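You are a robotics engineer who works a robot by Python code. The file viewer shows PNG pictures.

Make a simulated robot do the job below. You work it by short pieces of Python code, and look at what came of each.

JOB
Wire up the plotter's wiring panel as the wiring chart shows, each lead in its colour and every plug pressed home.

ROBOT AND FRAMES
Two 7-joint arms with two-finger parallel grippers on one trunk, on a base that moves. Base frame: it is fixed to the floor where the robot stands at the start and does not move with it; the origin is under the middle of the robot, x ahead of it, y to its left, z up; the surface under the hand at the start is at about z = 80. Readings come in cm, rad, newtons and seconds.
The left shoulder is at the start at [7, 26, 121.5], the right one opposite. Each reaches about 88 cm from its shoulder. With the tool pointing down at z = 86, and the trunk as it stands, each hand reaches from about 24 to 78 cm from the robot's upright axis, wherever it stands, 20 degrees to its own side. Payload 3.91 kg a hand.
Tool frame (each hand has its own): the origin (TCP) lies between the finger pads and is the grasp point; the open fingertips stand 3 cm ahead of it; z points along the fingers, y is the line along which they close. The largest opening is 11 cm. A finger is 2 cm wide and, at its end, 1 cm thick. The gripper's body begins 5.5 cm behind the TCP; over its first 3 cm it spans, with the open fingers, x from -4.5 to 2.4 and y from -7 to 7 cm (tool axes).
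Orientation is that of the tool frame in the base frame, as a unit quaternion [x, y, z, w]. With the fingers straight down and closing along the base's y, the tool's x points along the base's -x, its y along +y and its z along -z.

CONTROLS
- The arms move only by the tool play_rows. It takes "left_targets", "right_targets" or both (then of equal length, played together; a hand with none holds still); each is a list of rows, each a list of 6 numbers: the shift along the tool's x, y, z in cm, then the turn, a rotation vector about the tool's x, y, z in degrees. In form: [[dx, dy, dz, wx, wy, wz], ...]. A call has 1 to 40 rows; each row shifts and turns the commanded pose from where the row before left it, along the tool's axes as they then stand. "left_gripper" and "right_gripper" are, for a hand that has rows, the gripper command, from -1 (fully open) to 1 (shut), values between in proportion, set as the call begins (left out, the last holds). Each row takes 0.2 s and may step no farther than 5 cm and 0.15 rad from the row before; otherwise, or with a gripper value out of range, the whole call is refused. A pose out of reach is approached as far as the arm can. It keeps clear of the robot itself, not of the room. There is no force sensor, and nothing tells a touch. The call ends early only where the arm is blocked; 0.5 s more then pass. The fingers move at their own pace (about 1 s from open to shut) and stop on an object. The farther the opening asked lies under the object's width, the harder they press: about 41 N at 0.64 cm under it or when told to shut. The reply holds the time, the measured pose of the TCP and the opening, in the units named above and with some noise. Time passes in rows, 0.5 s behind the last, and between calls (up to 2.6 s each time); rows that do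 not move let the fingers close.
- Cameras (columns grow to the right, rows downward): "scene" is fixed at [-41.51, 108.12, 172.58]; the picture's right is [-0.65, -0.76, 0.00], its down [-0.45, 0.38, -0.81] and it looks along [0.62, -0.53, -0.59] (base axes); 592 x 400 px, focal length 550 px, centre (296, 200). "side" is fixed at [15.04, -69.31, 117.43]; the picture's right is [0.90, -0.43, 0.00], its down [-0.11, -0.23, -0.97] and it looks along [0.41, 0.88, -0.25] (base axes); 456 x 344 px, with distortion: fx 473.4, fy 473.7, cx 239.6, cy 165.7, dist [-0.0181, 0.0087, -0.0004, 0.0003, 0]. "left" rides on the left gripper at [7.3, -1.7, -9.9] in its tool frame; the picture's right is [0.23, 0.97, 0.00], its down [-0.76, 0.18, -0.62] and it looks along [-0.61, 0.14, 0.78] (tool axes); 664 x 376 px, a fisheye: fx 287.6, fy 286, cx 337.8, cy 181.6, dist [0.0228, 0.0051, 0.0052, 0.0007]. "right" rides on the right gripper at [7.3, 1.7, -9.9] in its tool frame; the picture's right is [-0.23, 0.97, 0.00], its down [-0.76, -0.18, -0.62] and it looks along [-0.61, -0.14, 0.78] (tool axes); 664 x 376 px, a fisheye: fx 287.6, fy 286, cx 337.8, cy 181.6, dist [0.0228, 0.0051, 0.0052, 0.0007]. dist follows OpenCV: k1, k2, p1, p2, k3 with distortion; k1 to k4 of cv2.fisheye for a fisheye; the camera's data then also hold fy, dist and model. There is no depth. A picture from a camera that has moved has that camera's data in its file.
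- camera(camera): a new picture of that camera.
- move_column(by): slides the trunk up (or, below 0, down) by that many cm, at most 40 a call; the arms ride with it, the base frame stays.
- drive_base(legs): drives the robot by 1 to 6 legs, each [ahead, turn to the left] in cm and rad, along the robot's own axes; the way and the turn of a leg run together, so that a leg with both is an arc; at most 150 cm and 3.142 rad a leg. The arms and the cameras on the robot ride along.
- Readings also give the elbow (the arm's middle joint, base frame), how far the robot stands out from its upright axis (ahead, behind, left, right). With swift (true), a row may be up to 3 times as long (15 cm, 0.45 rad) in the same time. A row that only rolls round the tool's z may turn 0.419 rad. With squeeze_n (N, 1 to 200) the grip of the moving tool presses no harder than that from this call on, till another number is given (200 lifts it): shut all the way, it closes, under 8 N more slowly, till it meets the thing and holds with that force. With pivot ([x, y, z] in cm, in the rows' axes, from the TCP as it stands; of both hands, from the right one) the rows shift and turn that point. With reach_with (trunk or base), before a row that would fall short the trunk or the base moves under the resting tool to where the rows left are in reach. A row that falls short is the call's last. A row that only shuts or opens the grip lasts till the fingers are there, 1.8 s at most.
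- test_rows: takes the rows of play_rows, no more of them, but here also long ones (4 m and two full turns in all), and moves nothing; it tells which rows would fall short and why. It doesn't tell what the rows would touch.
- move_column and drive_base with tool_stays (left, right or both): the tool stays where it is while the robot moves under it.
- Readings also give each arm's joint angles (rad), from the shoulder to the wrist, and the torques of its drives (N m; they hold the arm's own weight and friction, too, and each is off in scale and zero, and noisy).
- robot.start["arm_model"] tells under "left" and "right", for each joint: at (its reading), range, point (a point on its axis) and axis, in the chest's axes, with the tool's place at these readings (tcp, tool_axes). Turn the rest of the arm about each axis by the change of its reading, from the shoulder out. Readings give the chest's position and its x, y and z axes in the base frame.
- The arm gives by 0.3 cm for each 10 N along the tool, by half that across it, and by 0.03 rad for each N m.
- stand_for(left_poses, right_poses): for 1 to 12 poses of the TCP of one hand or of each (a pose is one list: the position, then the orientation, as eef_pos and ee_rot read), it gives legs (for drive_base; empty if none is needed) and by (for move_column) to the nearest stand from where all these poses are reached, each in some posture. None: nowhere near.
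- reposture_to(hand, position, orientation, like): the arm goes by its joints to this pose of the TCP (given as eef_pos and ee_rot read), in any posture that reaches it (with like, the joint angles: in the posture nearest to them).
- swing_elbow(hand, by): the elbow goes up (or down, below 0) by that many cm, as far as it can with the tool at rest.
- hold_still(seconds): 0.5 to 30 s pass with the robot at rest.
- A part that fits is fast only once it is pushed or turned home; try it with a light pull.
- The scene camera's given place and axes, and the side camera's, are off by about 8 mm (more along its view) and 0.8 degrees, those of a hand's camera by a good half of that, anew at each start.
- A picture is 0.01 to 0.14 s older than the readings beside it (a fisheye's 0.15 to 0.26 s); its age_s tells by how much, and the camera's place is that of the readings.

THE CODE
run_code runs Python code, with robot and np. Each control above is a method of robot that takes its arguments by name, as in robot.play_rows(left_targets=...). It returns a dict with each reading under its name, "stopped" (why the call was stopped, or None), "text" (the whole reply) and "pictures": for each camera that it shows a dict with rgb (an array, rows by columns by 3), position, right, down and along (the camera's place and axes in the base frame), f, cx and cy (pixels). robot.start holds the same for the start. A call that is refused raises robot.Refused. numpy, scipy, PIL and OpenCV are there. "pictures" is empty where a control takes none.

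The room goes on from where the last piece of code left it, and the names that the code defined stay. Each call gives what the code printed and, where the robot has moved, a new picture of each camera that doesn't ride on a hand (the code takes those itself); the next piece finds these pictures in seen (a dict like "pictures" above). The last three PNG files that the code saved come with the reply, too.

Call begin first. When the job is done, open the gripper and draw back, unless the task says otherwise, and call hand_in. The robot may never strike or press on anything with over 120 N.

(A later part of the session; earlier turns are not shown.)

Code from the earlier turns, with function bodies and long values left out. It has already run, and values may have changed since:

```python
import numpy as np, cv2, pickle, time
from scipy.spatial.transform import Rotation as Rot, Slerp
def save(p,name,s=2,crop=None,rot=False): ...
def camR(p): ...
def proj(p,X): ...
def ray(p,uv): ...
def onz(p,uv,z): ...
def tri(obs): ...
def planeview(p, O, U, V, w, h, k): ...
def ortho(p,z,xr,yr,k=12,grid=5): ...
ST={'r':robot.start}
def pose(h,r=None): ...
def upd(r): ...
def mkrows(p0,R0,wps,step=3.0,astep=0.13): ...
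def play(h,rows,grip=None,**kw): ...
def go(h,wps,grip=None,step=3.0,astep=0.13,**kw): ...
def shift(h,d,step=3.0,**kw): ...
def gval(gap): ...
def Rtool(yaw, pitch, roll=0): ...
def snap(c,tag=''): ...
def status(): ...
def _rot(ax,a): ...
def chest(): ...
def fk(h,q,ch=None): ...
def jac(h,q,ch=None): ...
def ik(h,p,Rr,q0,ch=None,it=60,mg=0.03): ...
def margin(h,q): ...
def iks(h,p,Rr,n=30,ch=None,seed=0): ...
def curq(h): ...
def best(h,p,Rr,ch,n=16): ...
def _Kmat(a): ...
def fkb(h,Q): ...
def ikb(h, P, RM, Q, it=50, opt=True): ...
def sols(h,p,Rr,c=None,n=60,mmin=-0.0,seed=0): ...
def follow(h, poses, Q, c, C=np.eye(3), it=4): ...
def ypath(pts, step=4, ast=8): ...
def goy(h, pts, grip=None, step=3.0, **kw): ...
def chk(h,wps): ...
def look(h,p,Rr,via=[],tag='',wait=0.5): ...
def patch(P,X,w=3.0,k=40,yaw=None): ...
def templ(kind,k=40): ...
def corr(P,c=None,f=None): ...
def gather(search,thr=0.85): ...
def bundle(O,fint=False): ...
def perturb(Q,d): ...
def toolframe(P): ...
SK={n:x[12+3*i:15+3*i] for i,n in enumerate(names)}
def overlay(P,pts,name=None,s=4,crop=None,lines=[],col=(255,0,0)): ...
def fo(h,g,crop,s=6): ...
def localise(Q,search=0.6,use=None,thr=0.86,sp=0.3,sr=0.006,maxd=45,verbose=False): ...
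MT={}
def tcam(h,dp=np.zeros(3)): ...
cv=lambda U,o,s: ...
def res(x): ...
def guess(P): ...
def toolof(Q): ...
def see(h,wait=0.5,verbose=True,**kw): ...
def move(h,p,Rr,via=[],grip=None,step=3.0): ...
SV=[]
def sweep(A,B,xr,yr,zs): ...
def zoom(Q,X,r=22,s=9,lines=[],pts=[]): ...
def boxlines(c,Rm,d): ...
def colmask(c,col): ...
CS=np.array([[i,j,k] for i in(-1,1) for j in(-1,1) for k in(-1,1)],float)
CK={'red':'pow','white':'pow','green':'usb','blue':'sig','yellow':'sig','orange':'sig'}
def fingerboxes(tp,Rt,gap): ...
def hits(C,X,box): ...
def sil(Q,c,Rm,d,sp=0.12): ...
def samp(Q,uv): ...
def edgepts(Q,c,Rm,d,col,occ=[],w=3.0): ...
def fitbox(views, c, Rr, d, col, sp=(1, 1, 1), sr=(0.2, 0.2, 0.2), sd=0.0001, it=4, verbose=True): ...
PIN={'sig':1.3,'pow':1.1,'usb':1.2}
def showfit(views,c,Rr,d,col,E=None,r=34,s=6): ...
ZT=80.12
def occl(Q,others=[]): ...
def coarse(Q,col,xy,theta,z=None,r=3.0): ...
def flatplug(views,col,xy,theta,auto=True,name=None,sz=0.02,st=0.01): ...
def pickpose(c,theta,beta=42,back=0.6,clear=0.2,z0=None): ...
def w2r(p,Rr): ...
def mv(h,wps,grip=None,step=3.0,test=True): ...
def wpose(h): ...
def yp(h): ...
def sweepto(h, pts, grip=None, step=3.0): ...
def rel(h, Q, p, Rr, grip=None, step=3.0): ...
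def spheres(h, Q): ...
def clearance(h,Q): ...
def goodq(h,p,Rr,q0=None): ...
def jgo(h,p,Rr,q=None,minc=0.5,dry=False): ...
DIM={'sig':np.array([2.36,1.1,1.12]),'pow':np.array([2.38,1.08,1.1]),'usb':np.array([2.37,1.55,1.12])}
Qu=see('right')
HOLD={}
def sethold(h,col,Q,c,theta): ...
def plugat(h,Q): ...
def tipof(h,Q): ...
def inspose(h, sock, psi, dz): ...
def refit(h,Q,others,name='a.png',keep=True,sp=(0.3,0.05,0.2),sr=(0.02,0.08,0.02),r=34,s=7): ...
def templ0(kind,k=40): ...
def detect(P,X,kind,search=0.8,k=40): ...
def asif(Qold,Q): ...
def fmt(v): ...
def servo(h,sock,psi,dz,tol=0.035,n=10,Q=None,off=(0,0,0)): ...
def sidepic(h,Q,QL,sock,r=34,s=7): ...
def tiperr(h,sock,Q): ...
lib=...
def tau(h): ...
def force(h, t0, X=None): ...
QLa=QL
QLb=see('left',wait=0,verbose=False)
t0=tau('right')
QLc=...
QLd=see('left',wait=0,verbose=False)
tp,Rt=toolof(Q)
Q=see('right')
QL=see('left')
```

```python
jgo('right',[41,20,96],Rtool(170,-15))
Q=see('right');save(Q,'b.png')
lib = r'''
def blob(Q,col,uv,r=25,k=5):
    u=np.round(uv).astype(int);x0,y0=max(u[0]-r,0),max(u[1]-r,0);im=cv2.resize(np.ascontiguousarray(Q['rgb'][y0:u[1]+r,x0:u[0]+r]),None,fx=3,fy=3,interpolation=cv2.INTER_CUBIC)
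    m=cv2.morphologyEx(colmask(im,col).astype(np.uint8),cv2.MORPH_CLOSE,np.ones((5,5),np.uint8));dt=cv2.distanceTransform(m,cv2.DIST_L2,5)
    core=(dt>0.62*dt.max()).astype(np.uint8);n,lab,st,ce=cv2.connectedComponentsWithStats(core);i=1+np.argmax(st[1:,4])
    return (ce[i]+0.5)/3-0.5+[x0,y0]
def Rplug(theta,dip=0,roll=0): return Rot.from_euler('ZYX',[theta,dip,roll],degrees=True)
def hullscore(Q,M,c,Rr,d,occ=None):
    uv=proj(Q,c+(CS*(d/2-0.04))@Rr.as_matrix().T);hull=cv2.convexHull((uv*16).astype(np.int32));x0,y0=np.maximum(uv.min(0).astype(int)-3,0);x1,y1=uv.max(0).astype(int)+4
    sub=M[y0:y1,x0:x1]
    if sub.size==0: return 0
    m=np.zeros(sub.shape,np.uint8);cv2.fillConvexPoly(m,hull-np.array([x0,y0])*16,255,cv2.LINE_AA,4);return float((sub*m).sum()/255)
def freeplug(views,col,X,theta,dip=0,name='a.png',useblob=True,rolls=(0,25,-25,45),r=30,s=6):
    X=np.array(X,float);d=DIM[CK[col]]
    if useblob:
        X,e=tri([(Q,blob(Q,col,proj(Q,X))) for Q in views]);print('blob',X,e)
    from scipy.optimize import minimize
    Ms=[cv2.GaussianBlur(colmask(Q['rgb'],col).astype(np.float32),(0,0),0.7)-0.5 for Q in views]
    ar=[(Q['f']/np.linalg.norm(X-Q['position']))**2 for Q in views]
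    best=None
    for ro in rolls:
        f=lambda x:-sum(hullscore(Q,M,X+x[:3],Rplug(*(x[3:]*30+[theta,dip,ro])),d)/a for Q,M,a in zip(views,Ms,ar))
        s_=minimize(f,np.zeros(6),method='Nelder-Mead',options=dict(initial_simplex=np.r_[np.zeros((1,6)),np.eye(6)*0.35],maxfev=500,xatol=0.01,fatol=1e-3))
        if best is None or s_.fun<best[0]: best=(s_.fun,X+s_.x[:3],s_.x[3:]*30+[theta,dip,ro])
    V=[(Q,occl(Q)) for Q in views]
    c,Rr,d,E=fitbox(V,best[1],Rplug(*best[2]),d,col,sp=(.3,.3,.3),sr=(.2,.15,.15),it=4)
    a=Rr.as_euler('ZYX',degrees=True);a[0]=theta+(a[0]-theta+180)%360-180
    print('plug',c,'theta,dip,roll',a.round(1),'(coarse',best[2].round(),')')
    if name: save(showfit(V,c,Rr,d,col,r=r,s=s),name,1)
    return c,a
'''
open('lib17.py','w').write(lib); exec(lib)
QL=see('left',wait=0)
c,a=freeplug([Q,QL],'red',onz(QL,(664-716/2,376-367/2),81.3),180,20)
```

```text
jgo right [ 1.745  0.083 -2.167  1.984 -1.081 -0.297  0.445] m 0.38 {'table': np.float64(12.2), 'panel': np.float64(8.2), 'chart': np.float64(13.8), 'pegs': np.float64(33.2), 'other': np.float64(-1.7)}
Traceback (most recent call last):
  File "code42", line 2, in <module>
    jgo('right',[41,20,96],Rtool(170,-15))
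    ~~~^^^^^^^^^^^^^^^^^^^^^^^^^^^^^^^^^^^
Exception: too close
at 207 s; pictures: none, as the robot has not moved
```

```python
lib = r'''
def blob(Q,col,uv,r=25,k=5):
    u=np.round(uv).astype(int);x0,y0=max(u[0]-r,0),max(u[1]-r,0);im=cv2.resize(np.ascontiguousarray(Q['rgb'][y0:u[1]+r,x0:u[0]+r]),None,fx=3,fy=3,interpolation=cv2.INTER_CUBIC)
    m=cv2.morphologyEx(colmask(im,col).astype(np.uint8),cv2.MORPH_CLOSE,np.ones((5,5),np.uint8));dt=cv2.distanceTransform(m,cv2.DIST_L2,5)
    core=(dt>0.62*dt.max()).astype(np.uint8);n,lab,st,ce=cv2.connectedComponentsWithStats(core);i=1+np.argmax(st[1:,4])
    return (ce[i]+0.5)/3-0.5+[x0,y0]
def Rplug(theta,dip=0,roll=0): return Rot.from_euler('ZYX',[theta,dip,roll],degrees=True)
def hullscore(Q,M,c,Rr,d,occ=None):
    uv=proj(Q,c+(CS*(d/2-0.04))@Rr.as_matrix().T);hull=cv2.convexHull((uv*16).astype(np.int32));x0,y0=np.maximum(uv.min(0).astype(int)-3,0);x1,y1=uv.max(0).astype(int)+4
    sub=M[y0:y1,x0:x1]
    if sub.size==0: return 0
    m=np.zeros(sub.shape,np.uint8);cv2.fillConvexPoly(m,(hull-np.array([x0,y0])*16).astype(np.int32),255,cv2.LINE_AA,4);return float((sub*m).sum()/255)
def freeplug(views,col,X,theta,dip=0,name='a.png',useblob=True,rolls=(0,25,-25,45),r=30,s=6):
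    X=np.array(X,float);d=DIM[CK[col]]
    if useblob:
        X,e=tri([(Q,blob(Q,col,proj(Q,X))) for Q in views]);print('blob',X,e)
    from scipy.optimize import minimize
    Ms=[cv2.GaussianBlur(colmask(Q['rgb'],col).astype(np.float32),(0,0),0.7)-0.5 for Q in views]
    ar=[(Q['f']/np.linalg.norm(X-Q['position']))**2 for Q in views]
    best=None
    for ro in rolls:
        f=lambda x:-sum(hullscore(Q,M,X+x[:3],Rplug(*(x[3:]*30+[theta,dip,ro])),d)/a for Q,M,a in zip(views,Ms,ar))
        s_=minimize(f,np.zeros(6),method='Nelder-Mead',options=dict(initial_simplex=np.r_[np.zeros((1,6)),np.eye(6)*0.35],maxfev=500,xatol=0.01,fatol=1e-3))
        if best is None or s_.fun<best[0]: best=(s_.fun,X+s_.x[:3],s_.x[3:]*30+[theta,dip,ro])
    V=[(Q,occl(Q)) for Q in views]
    c,Rr,d,E=fitbox(V,best[1],Rplug(*best[2]),d,col,sp=(.3,.3,.3),sr=(.2,.15,.15),it=4)
    a=Rr.as_euler('ZYX',degrees=True);a[0]=theta+(a[0]-theta+180)%360-180
    print('plug',c,'theta,dip,roll',a.round(1),'(coarse',best[2].round(),')')
    if name: save(showfit(V,c,Rr,d,col,r=r,s=s),name,1)
    return c,a
'''
open('lib17.py','w').write(lib); exec(lib)
QL0=QL
shift('left',[0,7,1])
jgo('right',[41,20,96],Rtool(170,-15))
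Q=see('right');save(Q,'b.png')
c,a=freeplug([Q,QL0],'red',onz(QL0,(664-716/2,376-367/2),81.3),180,20)
```

```text
jgo right [ 1.744  0.084 -2.167  1.984 -1.081 -0.298  0.444] m 0.38 {'table': np.float64(12.2), 'panel': np.float64(8.2), 'chart': np.float64(13.7), 'pegs': np.float64(33.1), 'other': np.float64(4.1)}
right 9 err [0.08 0.07 0.06] shift [-0.076 -0.024  0.044] turn [ 0.023 -0.099 -0.067]
blob [41.495 22.647 81.206] [array([0., 0.]), array([0., 0.])]
fit n [55, 55] med 0.22 dpos [ 0.134 -0.169 -0.039] drot [-1.4  2.5 -2.7] sig [0.019 0.016 0.008] [1.  0.6 0.9]
plug [41.409 22.637 81.052] theta,dip,roll [196.9  14.8  68.2] (coarse [196.  11.  69.] )
at 211 s; pictures: scene, side, b.png, a.png
```

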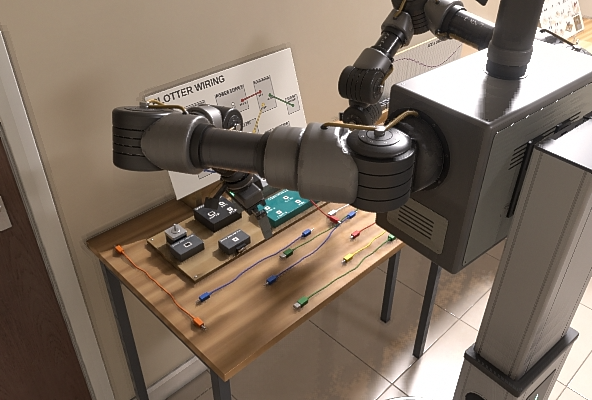

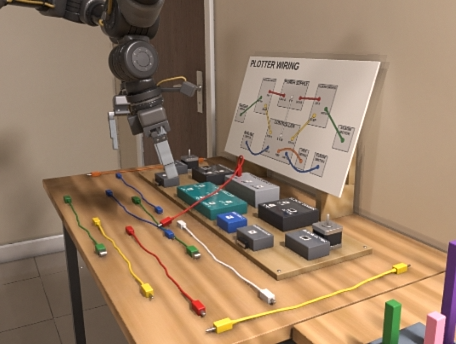

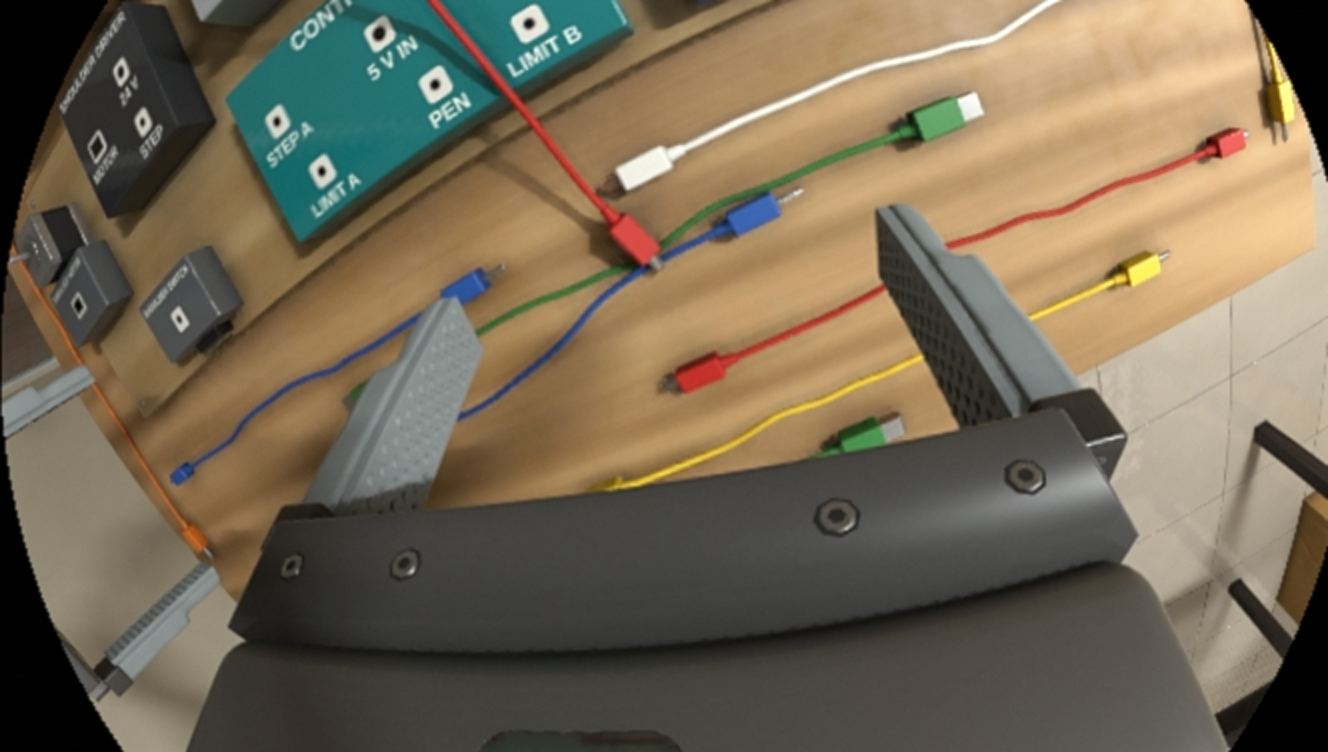

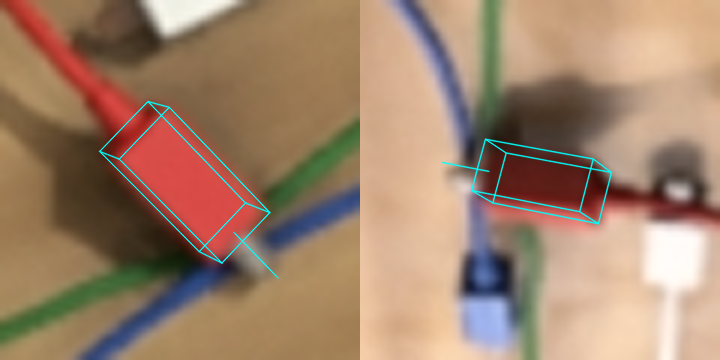

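```python
lib = r'''
def colmask(c,col):
    c=np.asarray(c,float);r,g,b=c[...,0],c[...,1],c[...,2];m=c.max(-1)+8
    if col=='red': return (r-g)>2.2*np.abs(g-b)+0.13*m+3
    if col=='blue': return ((b-r)/m>0.18)&((b-g)/m>0.09)
    if col=='green': return ((g-r)/m>0.08)&((g-b)/m>0.12)
    if col=='yellow': return ((g-b)>2.3*np.maximum(r-g,0)+0.1*m+3)&((g-b)/m>0.25)&(r>g-5)
    if col=='orange': return ((r-b)/m>0.62)&((r-g)/m>0.33)&((g-b)/m>0.12)
    if col=='white': return ((c.max(-1)-c.min(-1))/m<0.17)&(m>140)
'''
open('lib18.py','w').write(lib); exec(lib)
def maskpic(q):
    im=(q['rgb']*0.3).astype(np.uint8)
    for col,v in dict(red=(255,0,0),blue=(0,0,255),green=(0,255,0),yellow=(255,255,0),orange=(255,128,0),white=(255,255,255)).items(): im[colmask(q['rgb'],col)]=v
    return im
save(np.vstack([np.hstack([maskpic(Q),maskpic(QL0)]),np.hstack([maskpic(SV[4]),maskpic(Qu)])]),'b.png',1)
c,a=freeplug([Q,QL0],'red',c,195,15,s=8)
```

```text
blob [41.502 22.653 81.225] [array([-0., -0.]), array([-0., -0.])]
fit n [56, 58] med 0.21 dpos [ 0.1    0.018 -0.074] drot [-5.5 -3.2  0.6] sig [0.014 0.007 0.015] [1.  1.4 0.7]
plug [41.461 22.591 81.166] theta,dip,roll [198.6  11.3  -7.7] (coarse [198.  14.  -2.] )
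at 211 s; pictures: b.png, a.png
```

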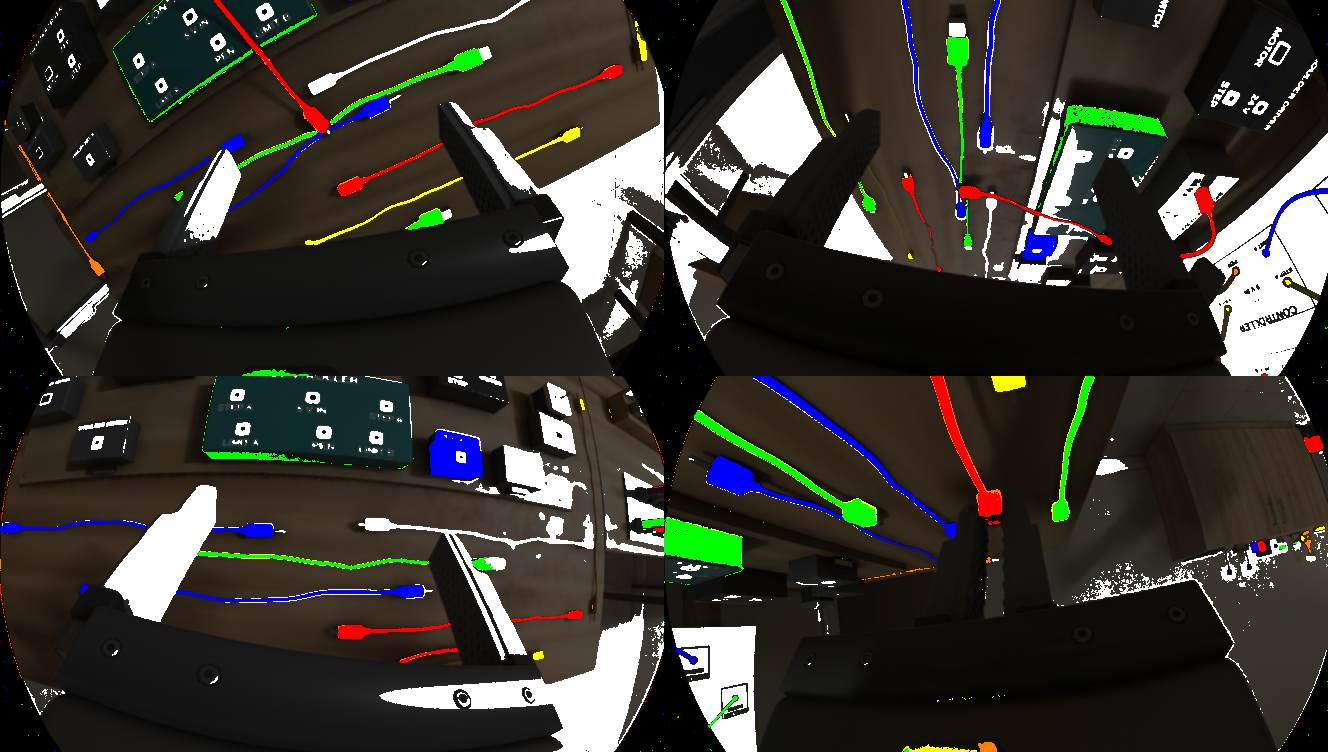

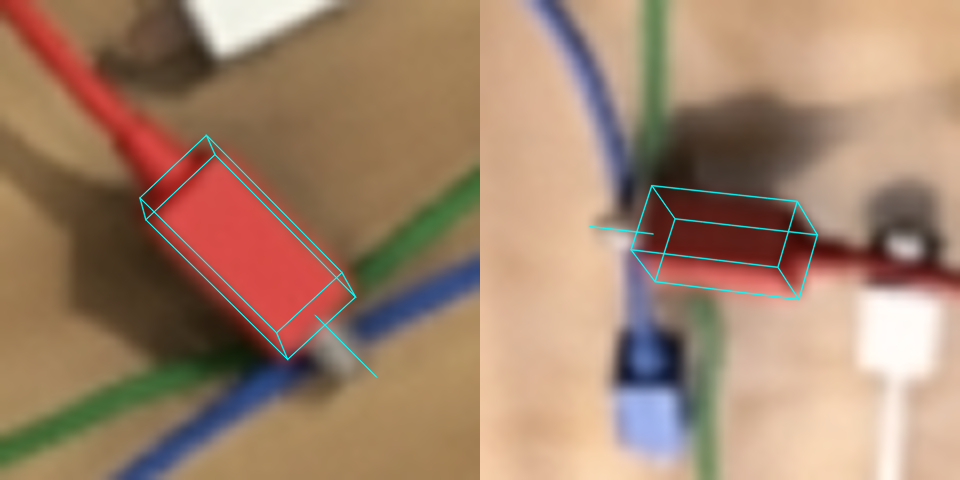

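```python
lib = r'''
def grasppose(c,theta,dip=0,alpha=48,back=0.8,below=0.4):
    Rp=Rplug(theta,dip);Rt=Rtool(theta,90-alpha-dip)
    G=np.array(c,float)+Rp.apply([-back,0,-below]);p=G-Rt.apply([1,0,2.93])
    low=min((p+Rt.apply([s,0,2.95]))[2] for s in(-1,1))
    if low<ZT+0.12: p[2]+=ZT+0.12-low
    return p,Rt
def sethold2(h,col,Q,c,Rp):
    tp,Rt=toolof(Q);ct=Rt.inv().apply(c-tp);ct[1]=YC[h]
    v=Rt.inv().apply(Rp.apply([1,0,0]));v[1]=0;v/=np.linalg.norm(v)
    HOLD[h]=dict(col=col,c=ct,R=Rot.from_matrix(np.stack([v,[0,1,0],np.cross(v,[0,1,0])],1)));holdinfo(h)
def holdinfo(h):
    H=HOLD[h];v=H['R'].apply([1,0,0]);k=H['R'].inv().apply(np.array([[1,0,2.93],[-1,0,2.93]])-H['c'])
    print('hold',fmt(H['c']),'alpha %.1f back %.2f below %.2f, finger to face %.2f'%(np.degrees(np.arctan2(-v[0],v[2])),-k[0,0],-k[0,2],1.2-k[1,0]))
YC={'left':0.0,'right':-0.005}
def grip(h,g):
    r=play(h,[[0]*6],grip=(1 if g==0 else gval(g)));return r[h+'_finger_gap']
def relp(h,Q,d,step=3.0):
    tp,Rt=toolof(Q);return rel(h,Q,tp+np.array(d,float),Rt,step=step)
def refit(h,Q,others,name='a.png',keep=True,sp=(0.3,0.03,0.2),sr=(0.003,0.08,0.003),r=30,s=7,extra=[]):
    H=HOLD[h];col=H['col'];c,Rr=plugat(h,Q);own=occl(Q)
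    V=[(Q,own)]+[(q,occl(q,own)) for q in others]+[(asif(q,Q),own) for q in extra]
    c2,R2,d,E=fitbox(V,c,Rr,DIM[CK[col]],col,sp=sp,sr=sr,it=5)
    if name:
        ims=[]
        for k,(q,_) in enumerate(V[:1+len(others)]):
            L=boxlines(c2,R2.as_matrix(),d)+[(c2+R2.apply([1.2,0,0]),c2+R2.apply([1.2+PIN[CK[col]],0,0]))]
            for l in ([L] if k==0 else [[],L]):
                im=zoom(q,c2+R2.apply([0.5,0,0]),r,s,l);ims.append(im[::-1,::-1] if q['down'][2]>0 and k else im)
        save(np.hstack(ims),name,1)
    tp,Rt=toolof(Q);ct=Rt.inv().apply(c2-tp);v=(Rt.inv()*R2).apply([1,0,0]);v[1]=0;v/=np.linalg.norm(v)
    if keep: H['c'],H['R']=ct,Rot.from_matrix(np.stack([v,[0,1,0],np.cross(v,[0,1,0])],1));holdinfo(h)
    return c2,R2
'''
open('lib19.py','w').write(lib); exec(lib)
jgo('right',[50,0,100],Rtool(150,-10))
th,dip=198.6,12.5
pp,Rp=grasppose(c,th,dip,alpha=52)
grip('left',2.4)
jgo('left',pp+[-1,4,10],Rp)
mv('left',[(pp+[0,0,3],Rp)])
Q=see('left');save(Q,'b.png',rot=True)
QR=see('right',wait=0);save(QR,'c.png')
print(toolof(Q)[0]-pp);status()
V=[(Q,occl(Q)),(QR,occl(QR,occl(Q)))]
save(showfit(V,c,Rplug(th,dip),DIM['pow'],'red',r=40,s=5),'a.png',1)
```

```text
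jgo right [ 1.81   0.559 -2.166  1.744 -1.096 -0.052  0.098] m 0.37 {'table': np.float64(12.4), 'panel': np.float64(9.0), 'chart': np.float64(22.4), 'pegs': np.float64(25.5), 'other': np.float64(18.0)}
jgo left [ 1.565 -0.098 -2.09   1.213 -1.017  0.61   0.142] m 0.30 {'table': np.float64(9.8), 'panel': np.float64(5.9), 'chart': np.float64(18.7), 'pegs': np.float64(49.1), 'other': np.float64(14.5)}
left 2 err [0. 0.] shift [-0.086  0.072  0.027] turn [-0.068  0.011  0.059]
right 6 err [0.02 0.02 0.02] shift [-0.044  0.036  0.069] turn [-0.044 -0.008  0.059]
[0.001 0.055 2.967]
left [42.62 22.97 86.93] z [-0.406 -0.14  -0.903] x [ 0.856  0.288 -0.429] gap 2.35 q [1.395, -0.309, -2.241, 0.787, -0.988, 0.733, 0.007] elb [35.94, 41.16, 122.84]
right [49.95 -0.04 99.96] z [ 0.15  -0.087 -0.985] x [ 0.855 -0.489  0.173] gap 10.99 q [1.805, 0.56, -2.162, 1.744, -1.1, -0.054, 0.091] elb [34.02, -14.93, 136.97]
t 217.1 chest [-5.48, 29.51, 130.87] base [-5.52, 29.78, -0.009]
at 217 s; pictures: scene, side, b.png, c.png, a.png
```

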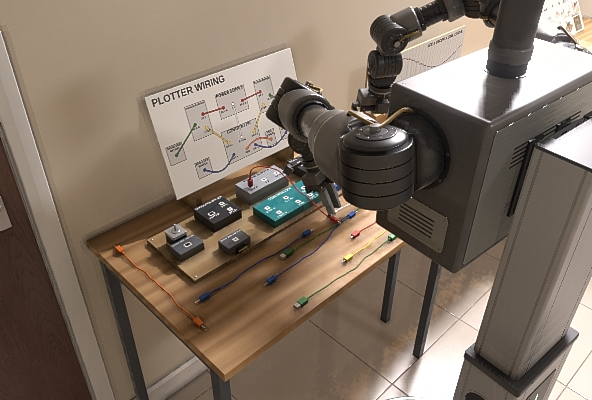

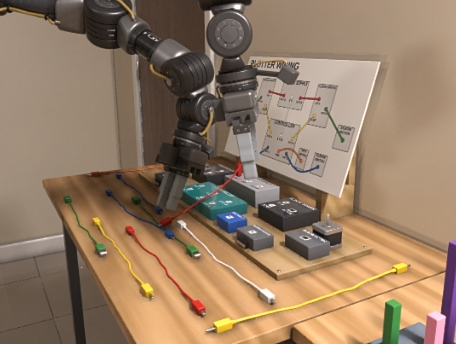

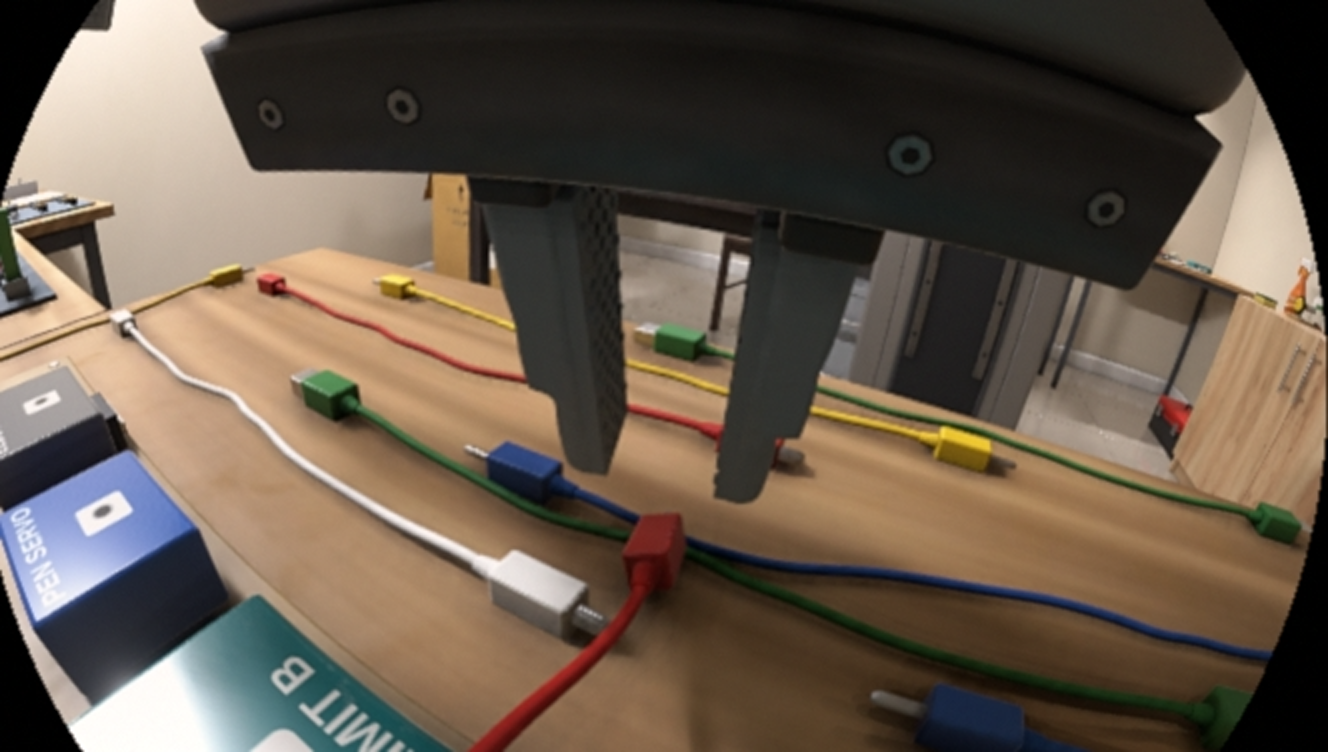

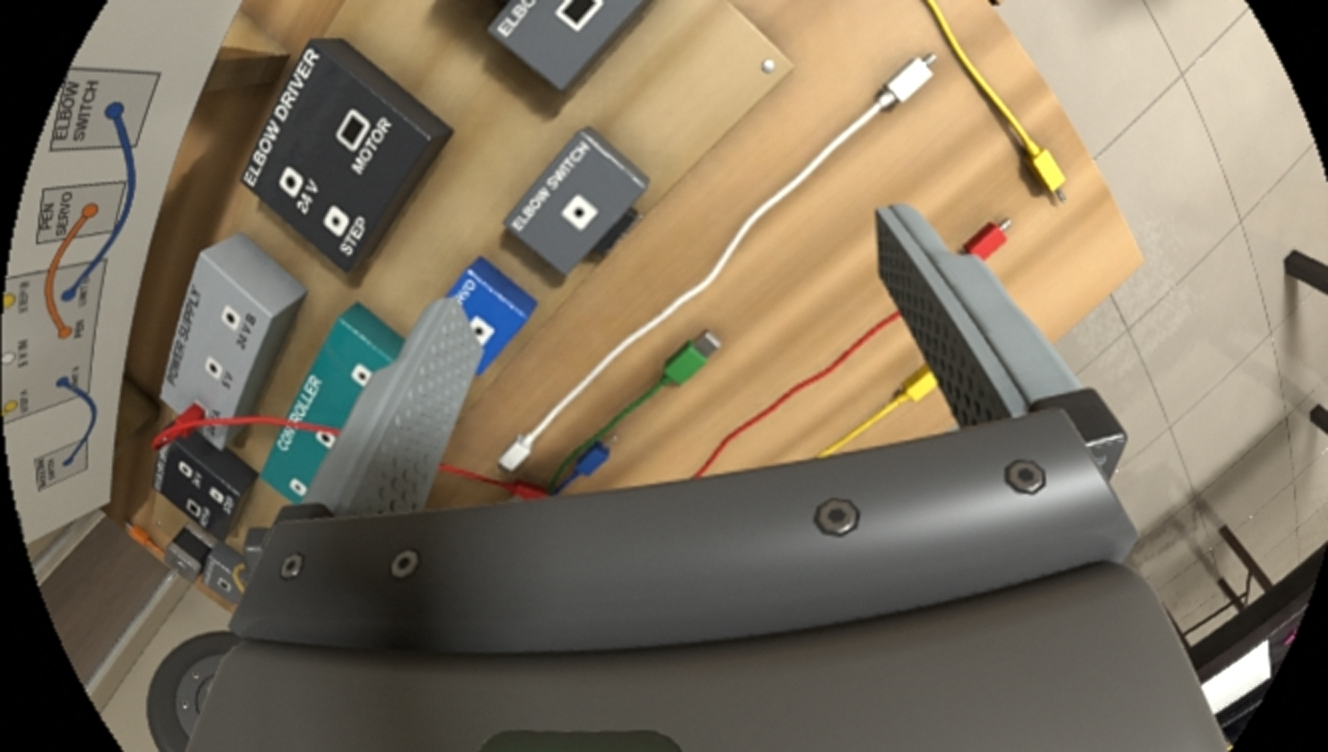

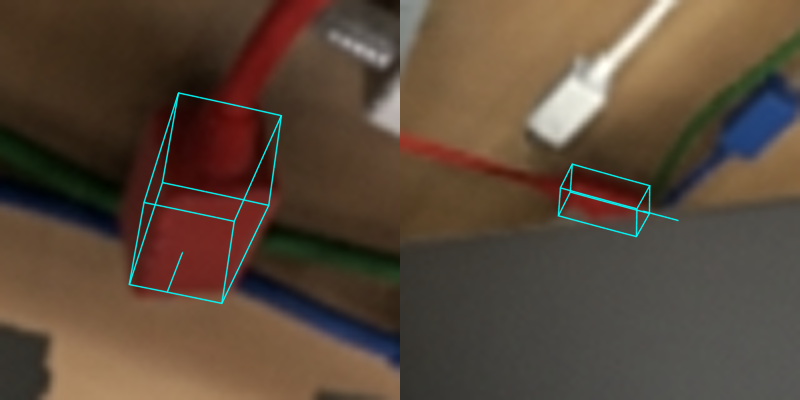

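```python
rel('left',Q,pp+[0,0,1.0],Rp,step=1.2);Q=see('left');print(toolof(Q)[0]-pp)
rel('left',Q,pp,Rp,step=0.6);Q0=see('left');print(toolof(Q0)[0]-pp)
print('gap',grip('left',0));Qg=see('left')
sethold2('left','red',Qg,c,Rplug(th,dip))
shift('left',[1,1,4],step=1.5);Qu=see('left');print(ST['r']['left_finger_gap'])
save(np.hstack([q['rgb'][85:195,270:400] for q in(Qu,Qg,Q0)])[::-1,::-1],'a.png',3)
save(Qu,'b.png',rot=True)
```

```text
left 1 err [0.] shift [-0.051 -0.031  0.068] turn [-0.026  0.007 -0.016]
[-0.084 -0.038  1.116]
left 1 err [0.] shift [-0.035 -0.005  0.014] turn [-0.005  0.004 -0.011]
[-0.009 -0.024  0.028]
gap 1.07
left 1 err [0.] shift [-0.04  -0.004  0.011] turn [-0.004  0.005 -0.013]
hold [0.13 0.00 3.12] alpha 52.1 back 0.80 below 0.38, finger to face 0.42
left 2 err [0. 0.] shift [-0.121  0.028  0.015] turn [-0.021  0.024 -0.021]
1.07
at 223 s; pictures: scene, side, a.png, b.png
```

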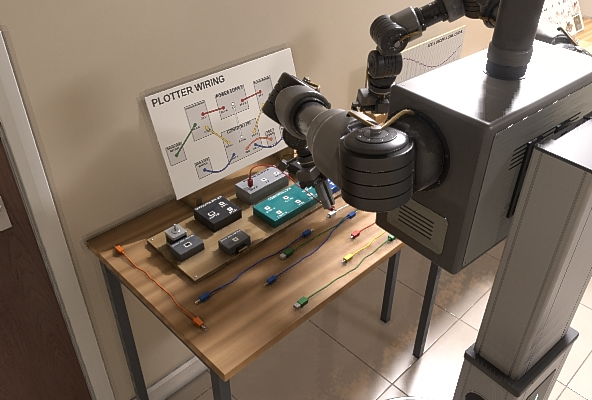

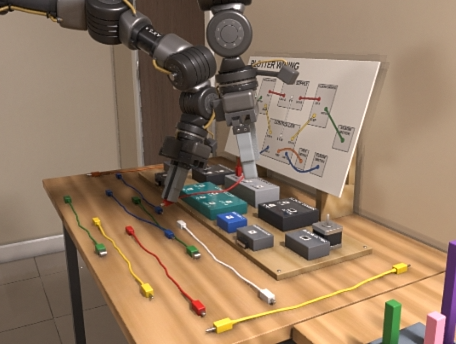

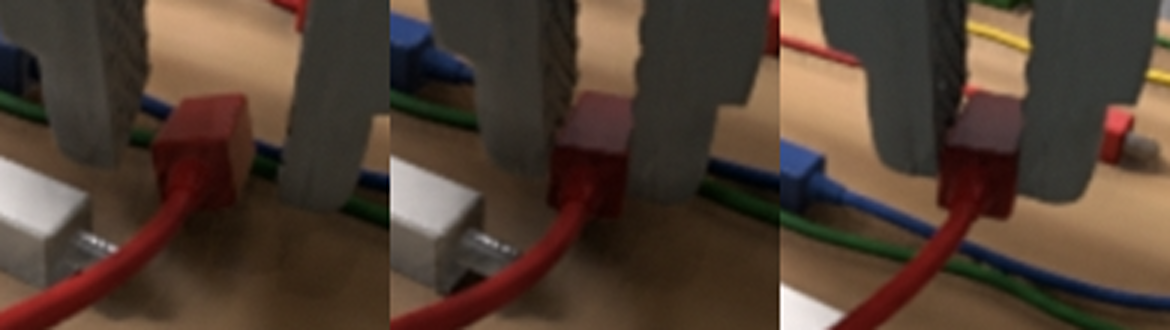

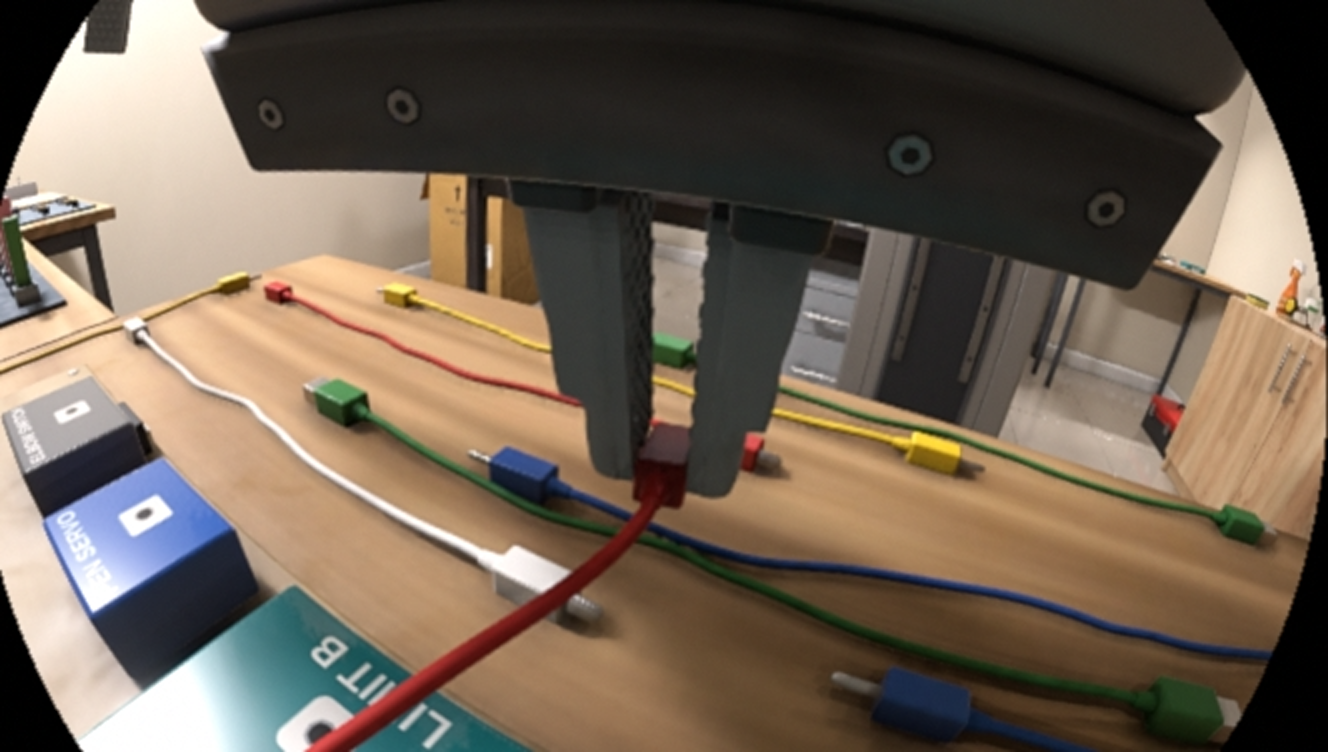

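```python
sweepto('left',[([47,31,92],188,-2),([51,41,93],172,-40)],step=2)
Q=see('left');save(Q,'c.png')
p,Rr=inspose('left','SD24',-6,2.5)
mv('left',[(p+[-2,0,1],Rr),(p,Rr)],step=2)
jgo('right',[54,23,95],Rtool(75,15))
QR=see('right');Q=see('left',wait=0);save(QR,'b.png',rot=True)
refit('left',Q,[QR],extra=[Qu]);status()
```

```text
left 12 err [0.43 0.2  0.11] shift [ 0.074 -0.044  0.024] turn [ 0.018  0.027 -0.128]
jgo right [ 1.575  0.192 -1.977  1.33  -0.916  0.136  1.44 ] m 0.55 {'table': np.float64(11.3), 'panel': np.float64(6.0), 'chart': np.float64(13.3), 'pegs': np.float64(25.5), 'other': np.float64(11.8)}
right 12 err [0.17 0.17 0.16] shift [0.007 0.004 0.064] turn [-0.063  0.069 -0.062]
left 5 err [0.17 0.11 0.06] shift [ 0.026 -0.161 -0.011] turn [ 0.068 -0.095  0.1  ]
fit n [36, 0, 34] med 0.23 dpos [-0.517 -0.098  0.182] drot [-0.  -2.8 -0. ] sig [0.098 0.014 0.04 ] [0.2 0.7 0.2]
hold [0.43 -0.10 2.66] alpha 54.9 back 0.31 below 0.55, finger to face -0.13
left [60.81 44.64 91.23] z [ 0.782 -0.078 -0.619] x [ 0.615 -0.064  0.786] gap 1.07 q [1.424, 0.374, -2.19, 1.555, -0.29, -0.878, -0.805] elb [37.22, 67.01, 124.26]
right [54.02 22.98 94.95] z [ 0.066  0.253 -0.965] x [-0.251 -0.932 -0.261] gap 10.99 q [1.52, 0.206, -1.888, 1.306, -0.981, 0.087, 1.386] elb [38.68, -1.32, 128.24]
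t 230.2 chest [-5.55, 29.66, 131.05] base [-5.52, 29.78, -0.009]
at 230 s; pictures: scene, side, c.png, b.png, a.png
```

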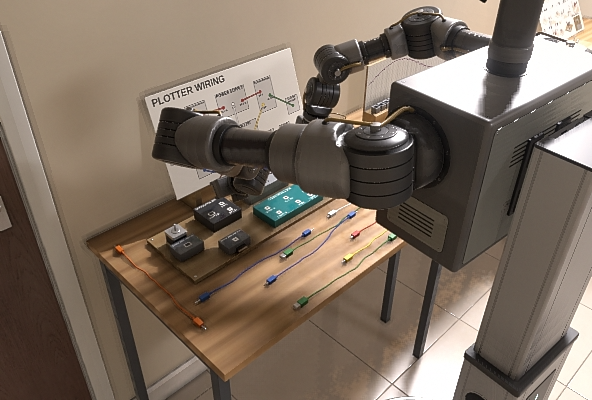

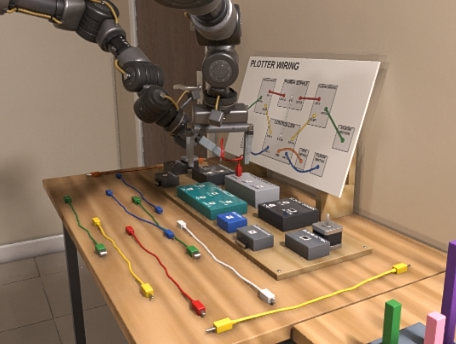

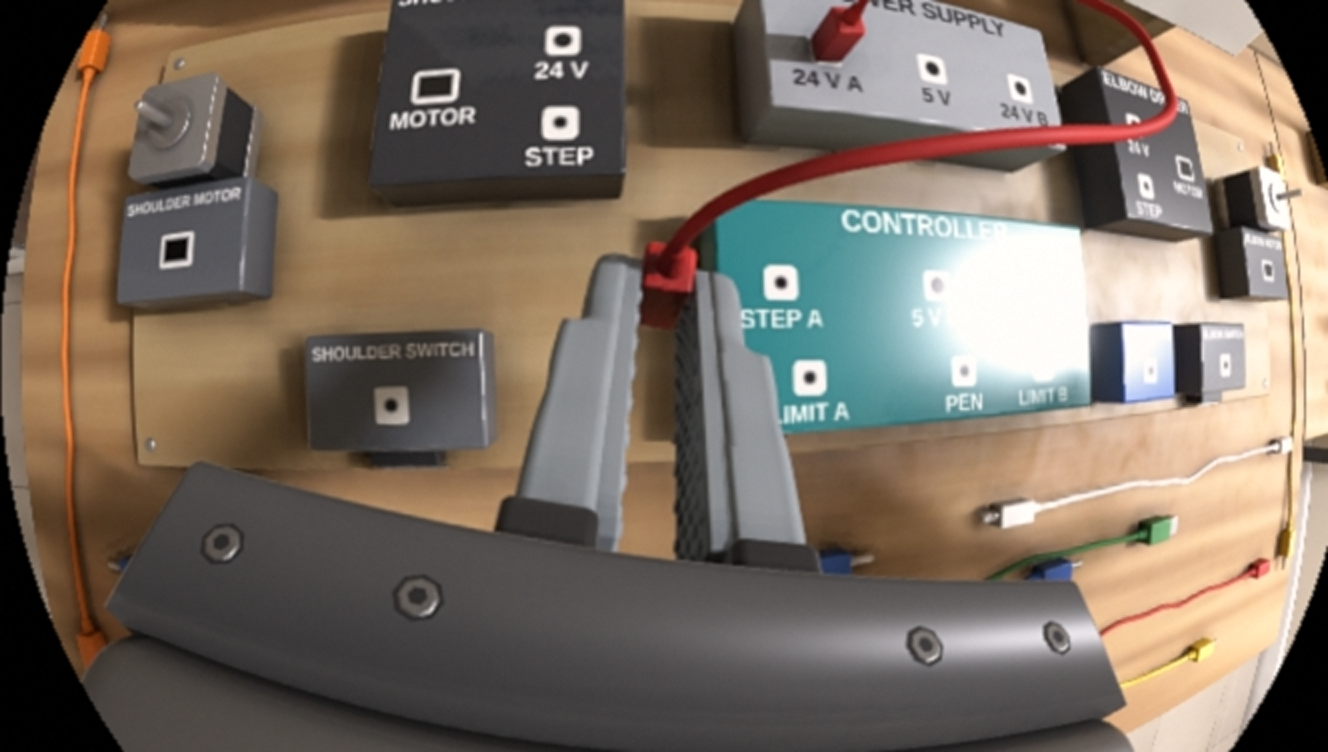

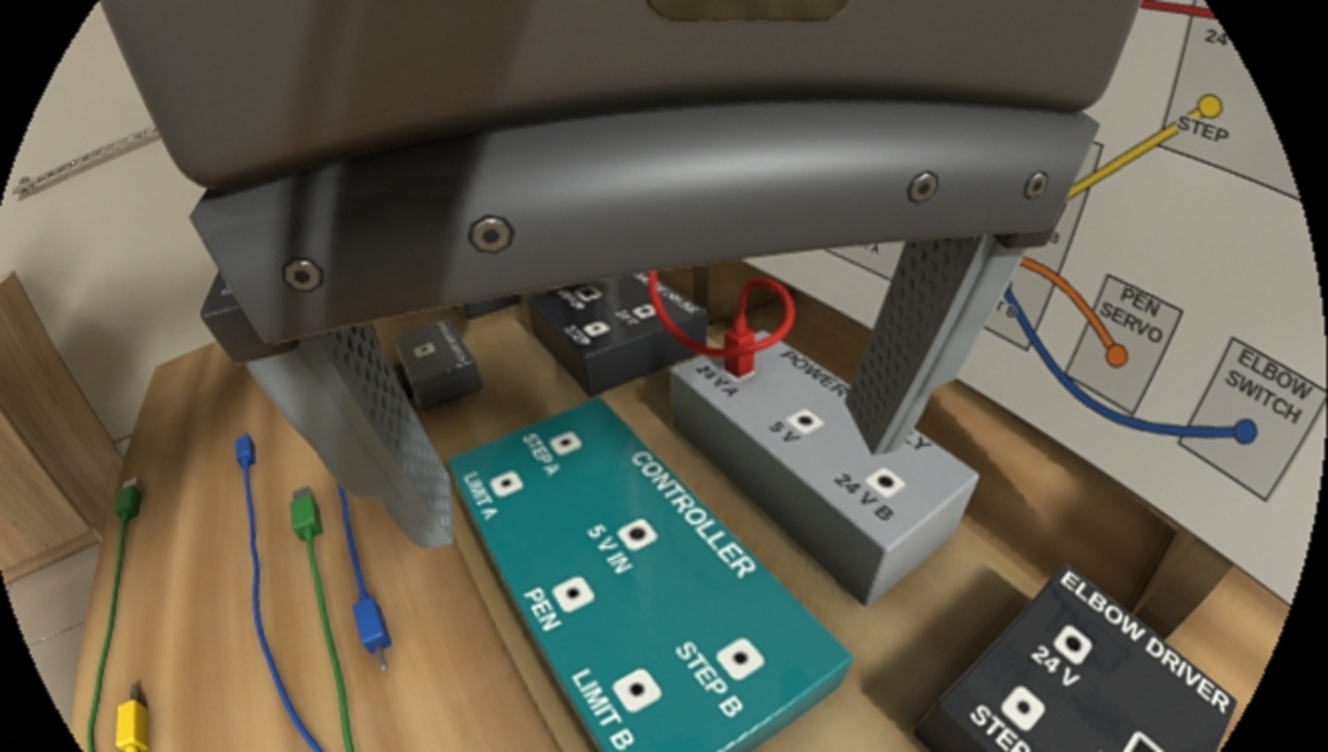

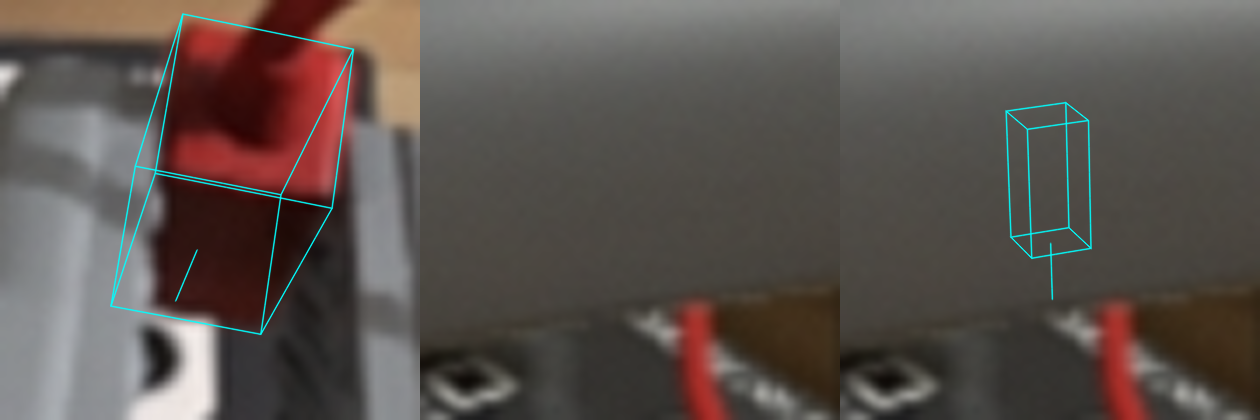

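```python
lib = r'''
def obspose(h,X,az,el=28,D=30,gam=20):
    # az: way in which the camera looks
    Rt=Rtool(az,90-el-gam);d=np.array([np.cos(np.radians(az))*np.cos(np.radians(el)),np.sin(np.radians(az))*np.cos(np.radians(el)),-np.sin(np.radians(el))])
    return np.array(X,float)-D*d-Rt.apply(MT[h][0]),Rt
'''
open('lib20.py','w').write(lib); exec(lib)
sethold2('left','red',Qg,c,Rplug(th,dip))
jgo('right',*obspose('right',SK['SD24']+[0,0,2.5],72))
QR=see('right');Q=see('left',wait=0);save(QR,'b.png',rot=True)
refit('left',Q,[QR],extra=[Qu]);save(Q,'c.png')
```

```text
hold [0.13 0.00 3.12] alpha 52.1 back 0.80 below 0.38, finger to face 0.42
jgo right [ 1.398  0.225 -1.706  1.126 -0.652  0.179  1.246] m 0.63 {'table': np.float64(11.3), 'panel': np.float64(5.9), 'chart': np.float64(8.1), 'pegs': np.float64(34.6), 'other': np.float64(6.5)}
right 5 err [0.04 0.03 0.03] shift [0.082 0.233 0.085] turn [-0.187  0.14   0.037]
left 7 err [0.14 0.09 0.08] shift [ 0.105 -0.103  0.002] turn [ 0.115 -0.063  0.02 ]
fit n [15, 21, 17] med 0.34 dpos [ 0.098 -0.008 -0.088] drot [-0.  -7.3 -0. ] sig [0.026 0.012 0.014] [0.2 0.6 0.2]
hold [0.11 -0.01 3.25] alpha 59.4 back 0.93 below 0.18, finger to face 0.41
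at 232 s; pictures: scene, side, b.png, a.png, c.png
```

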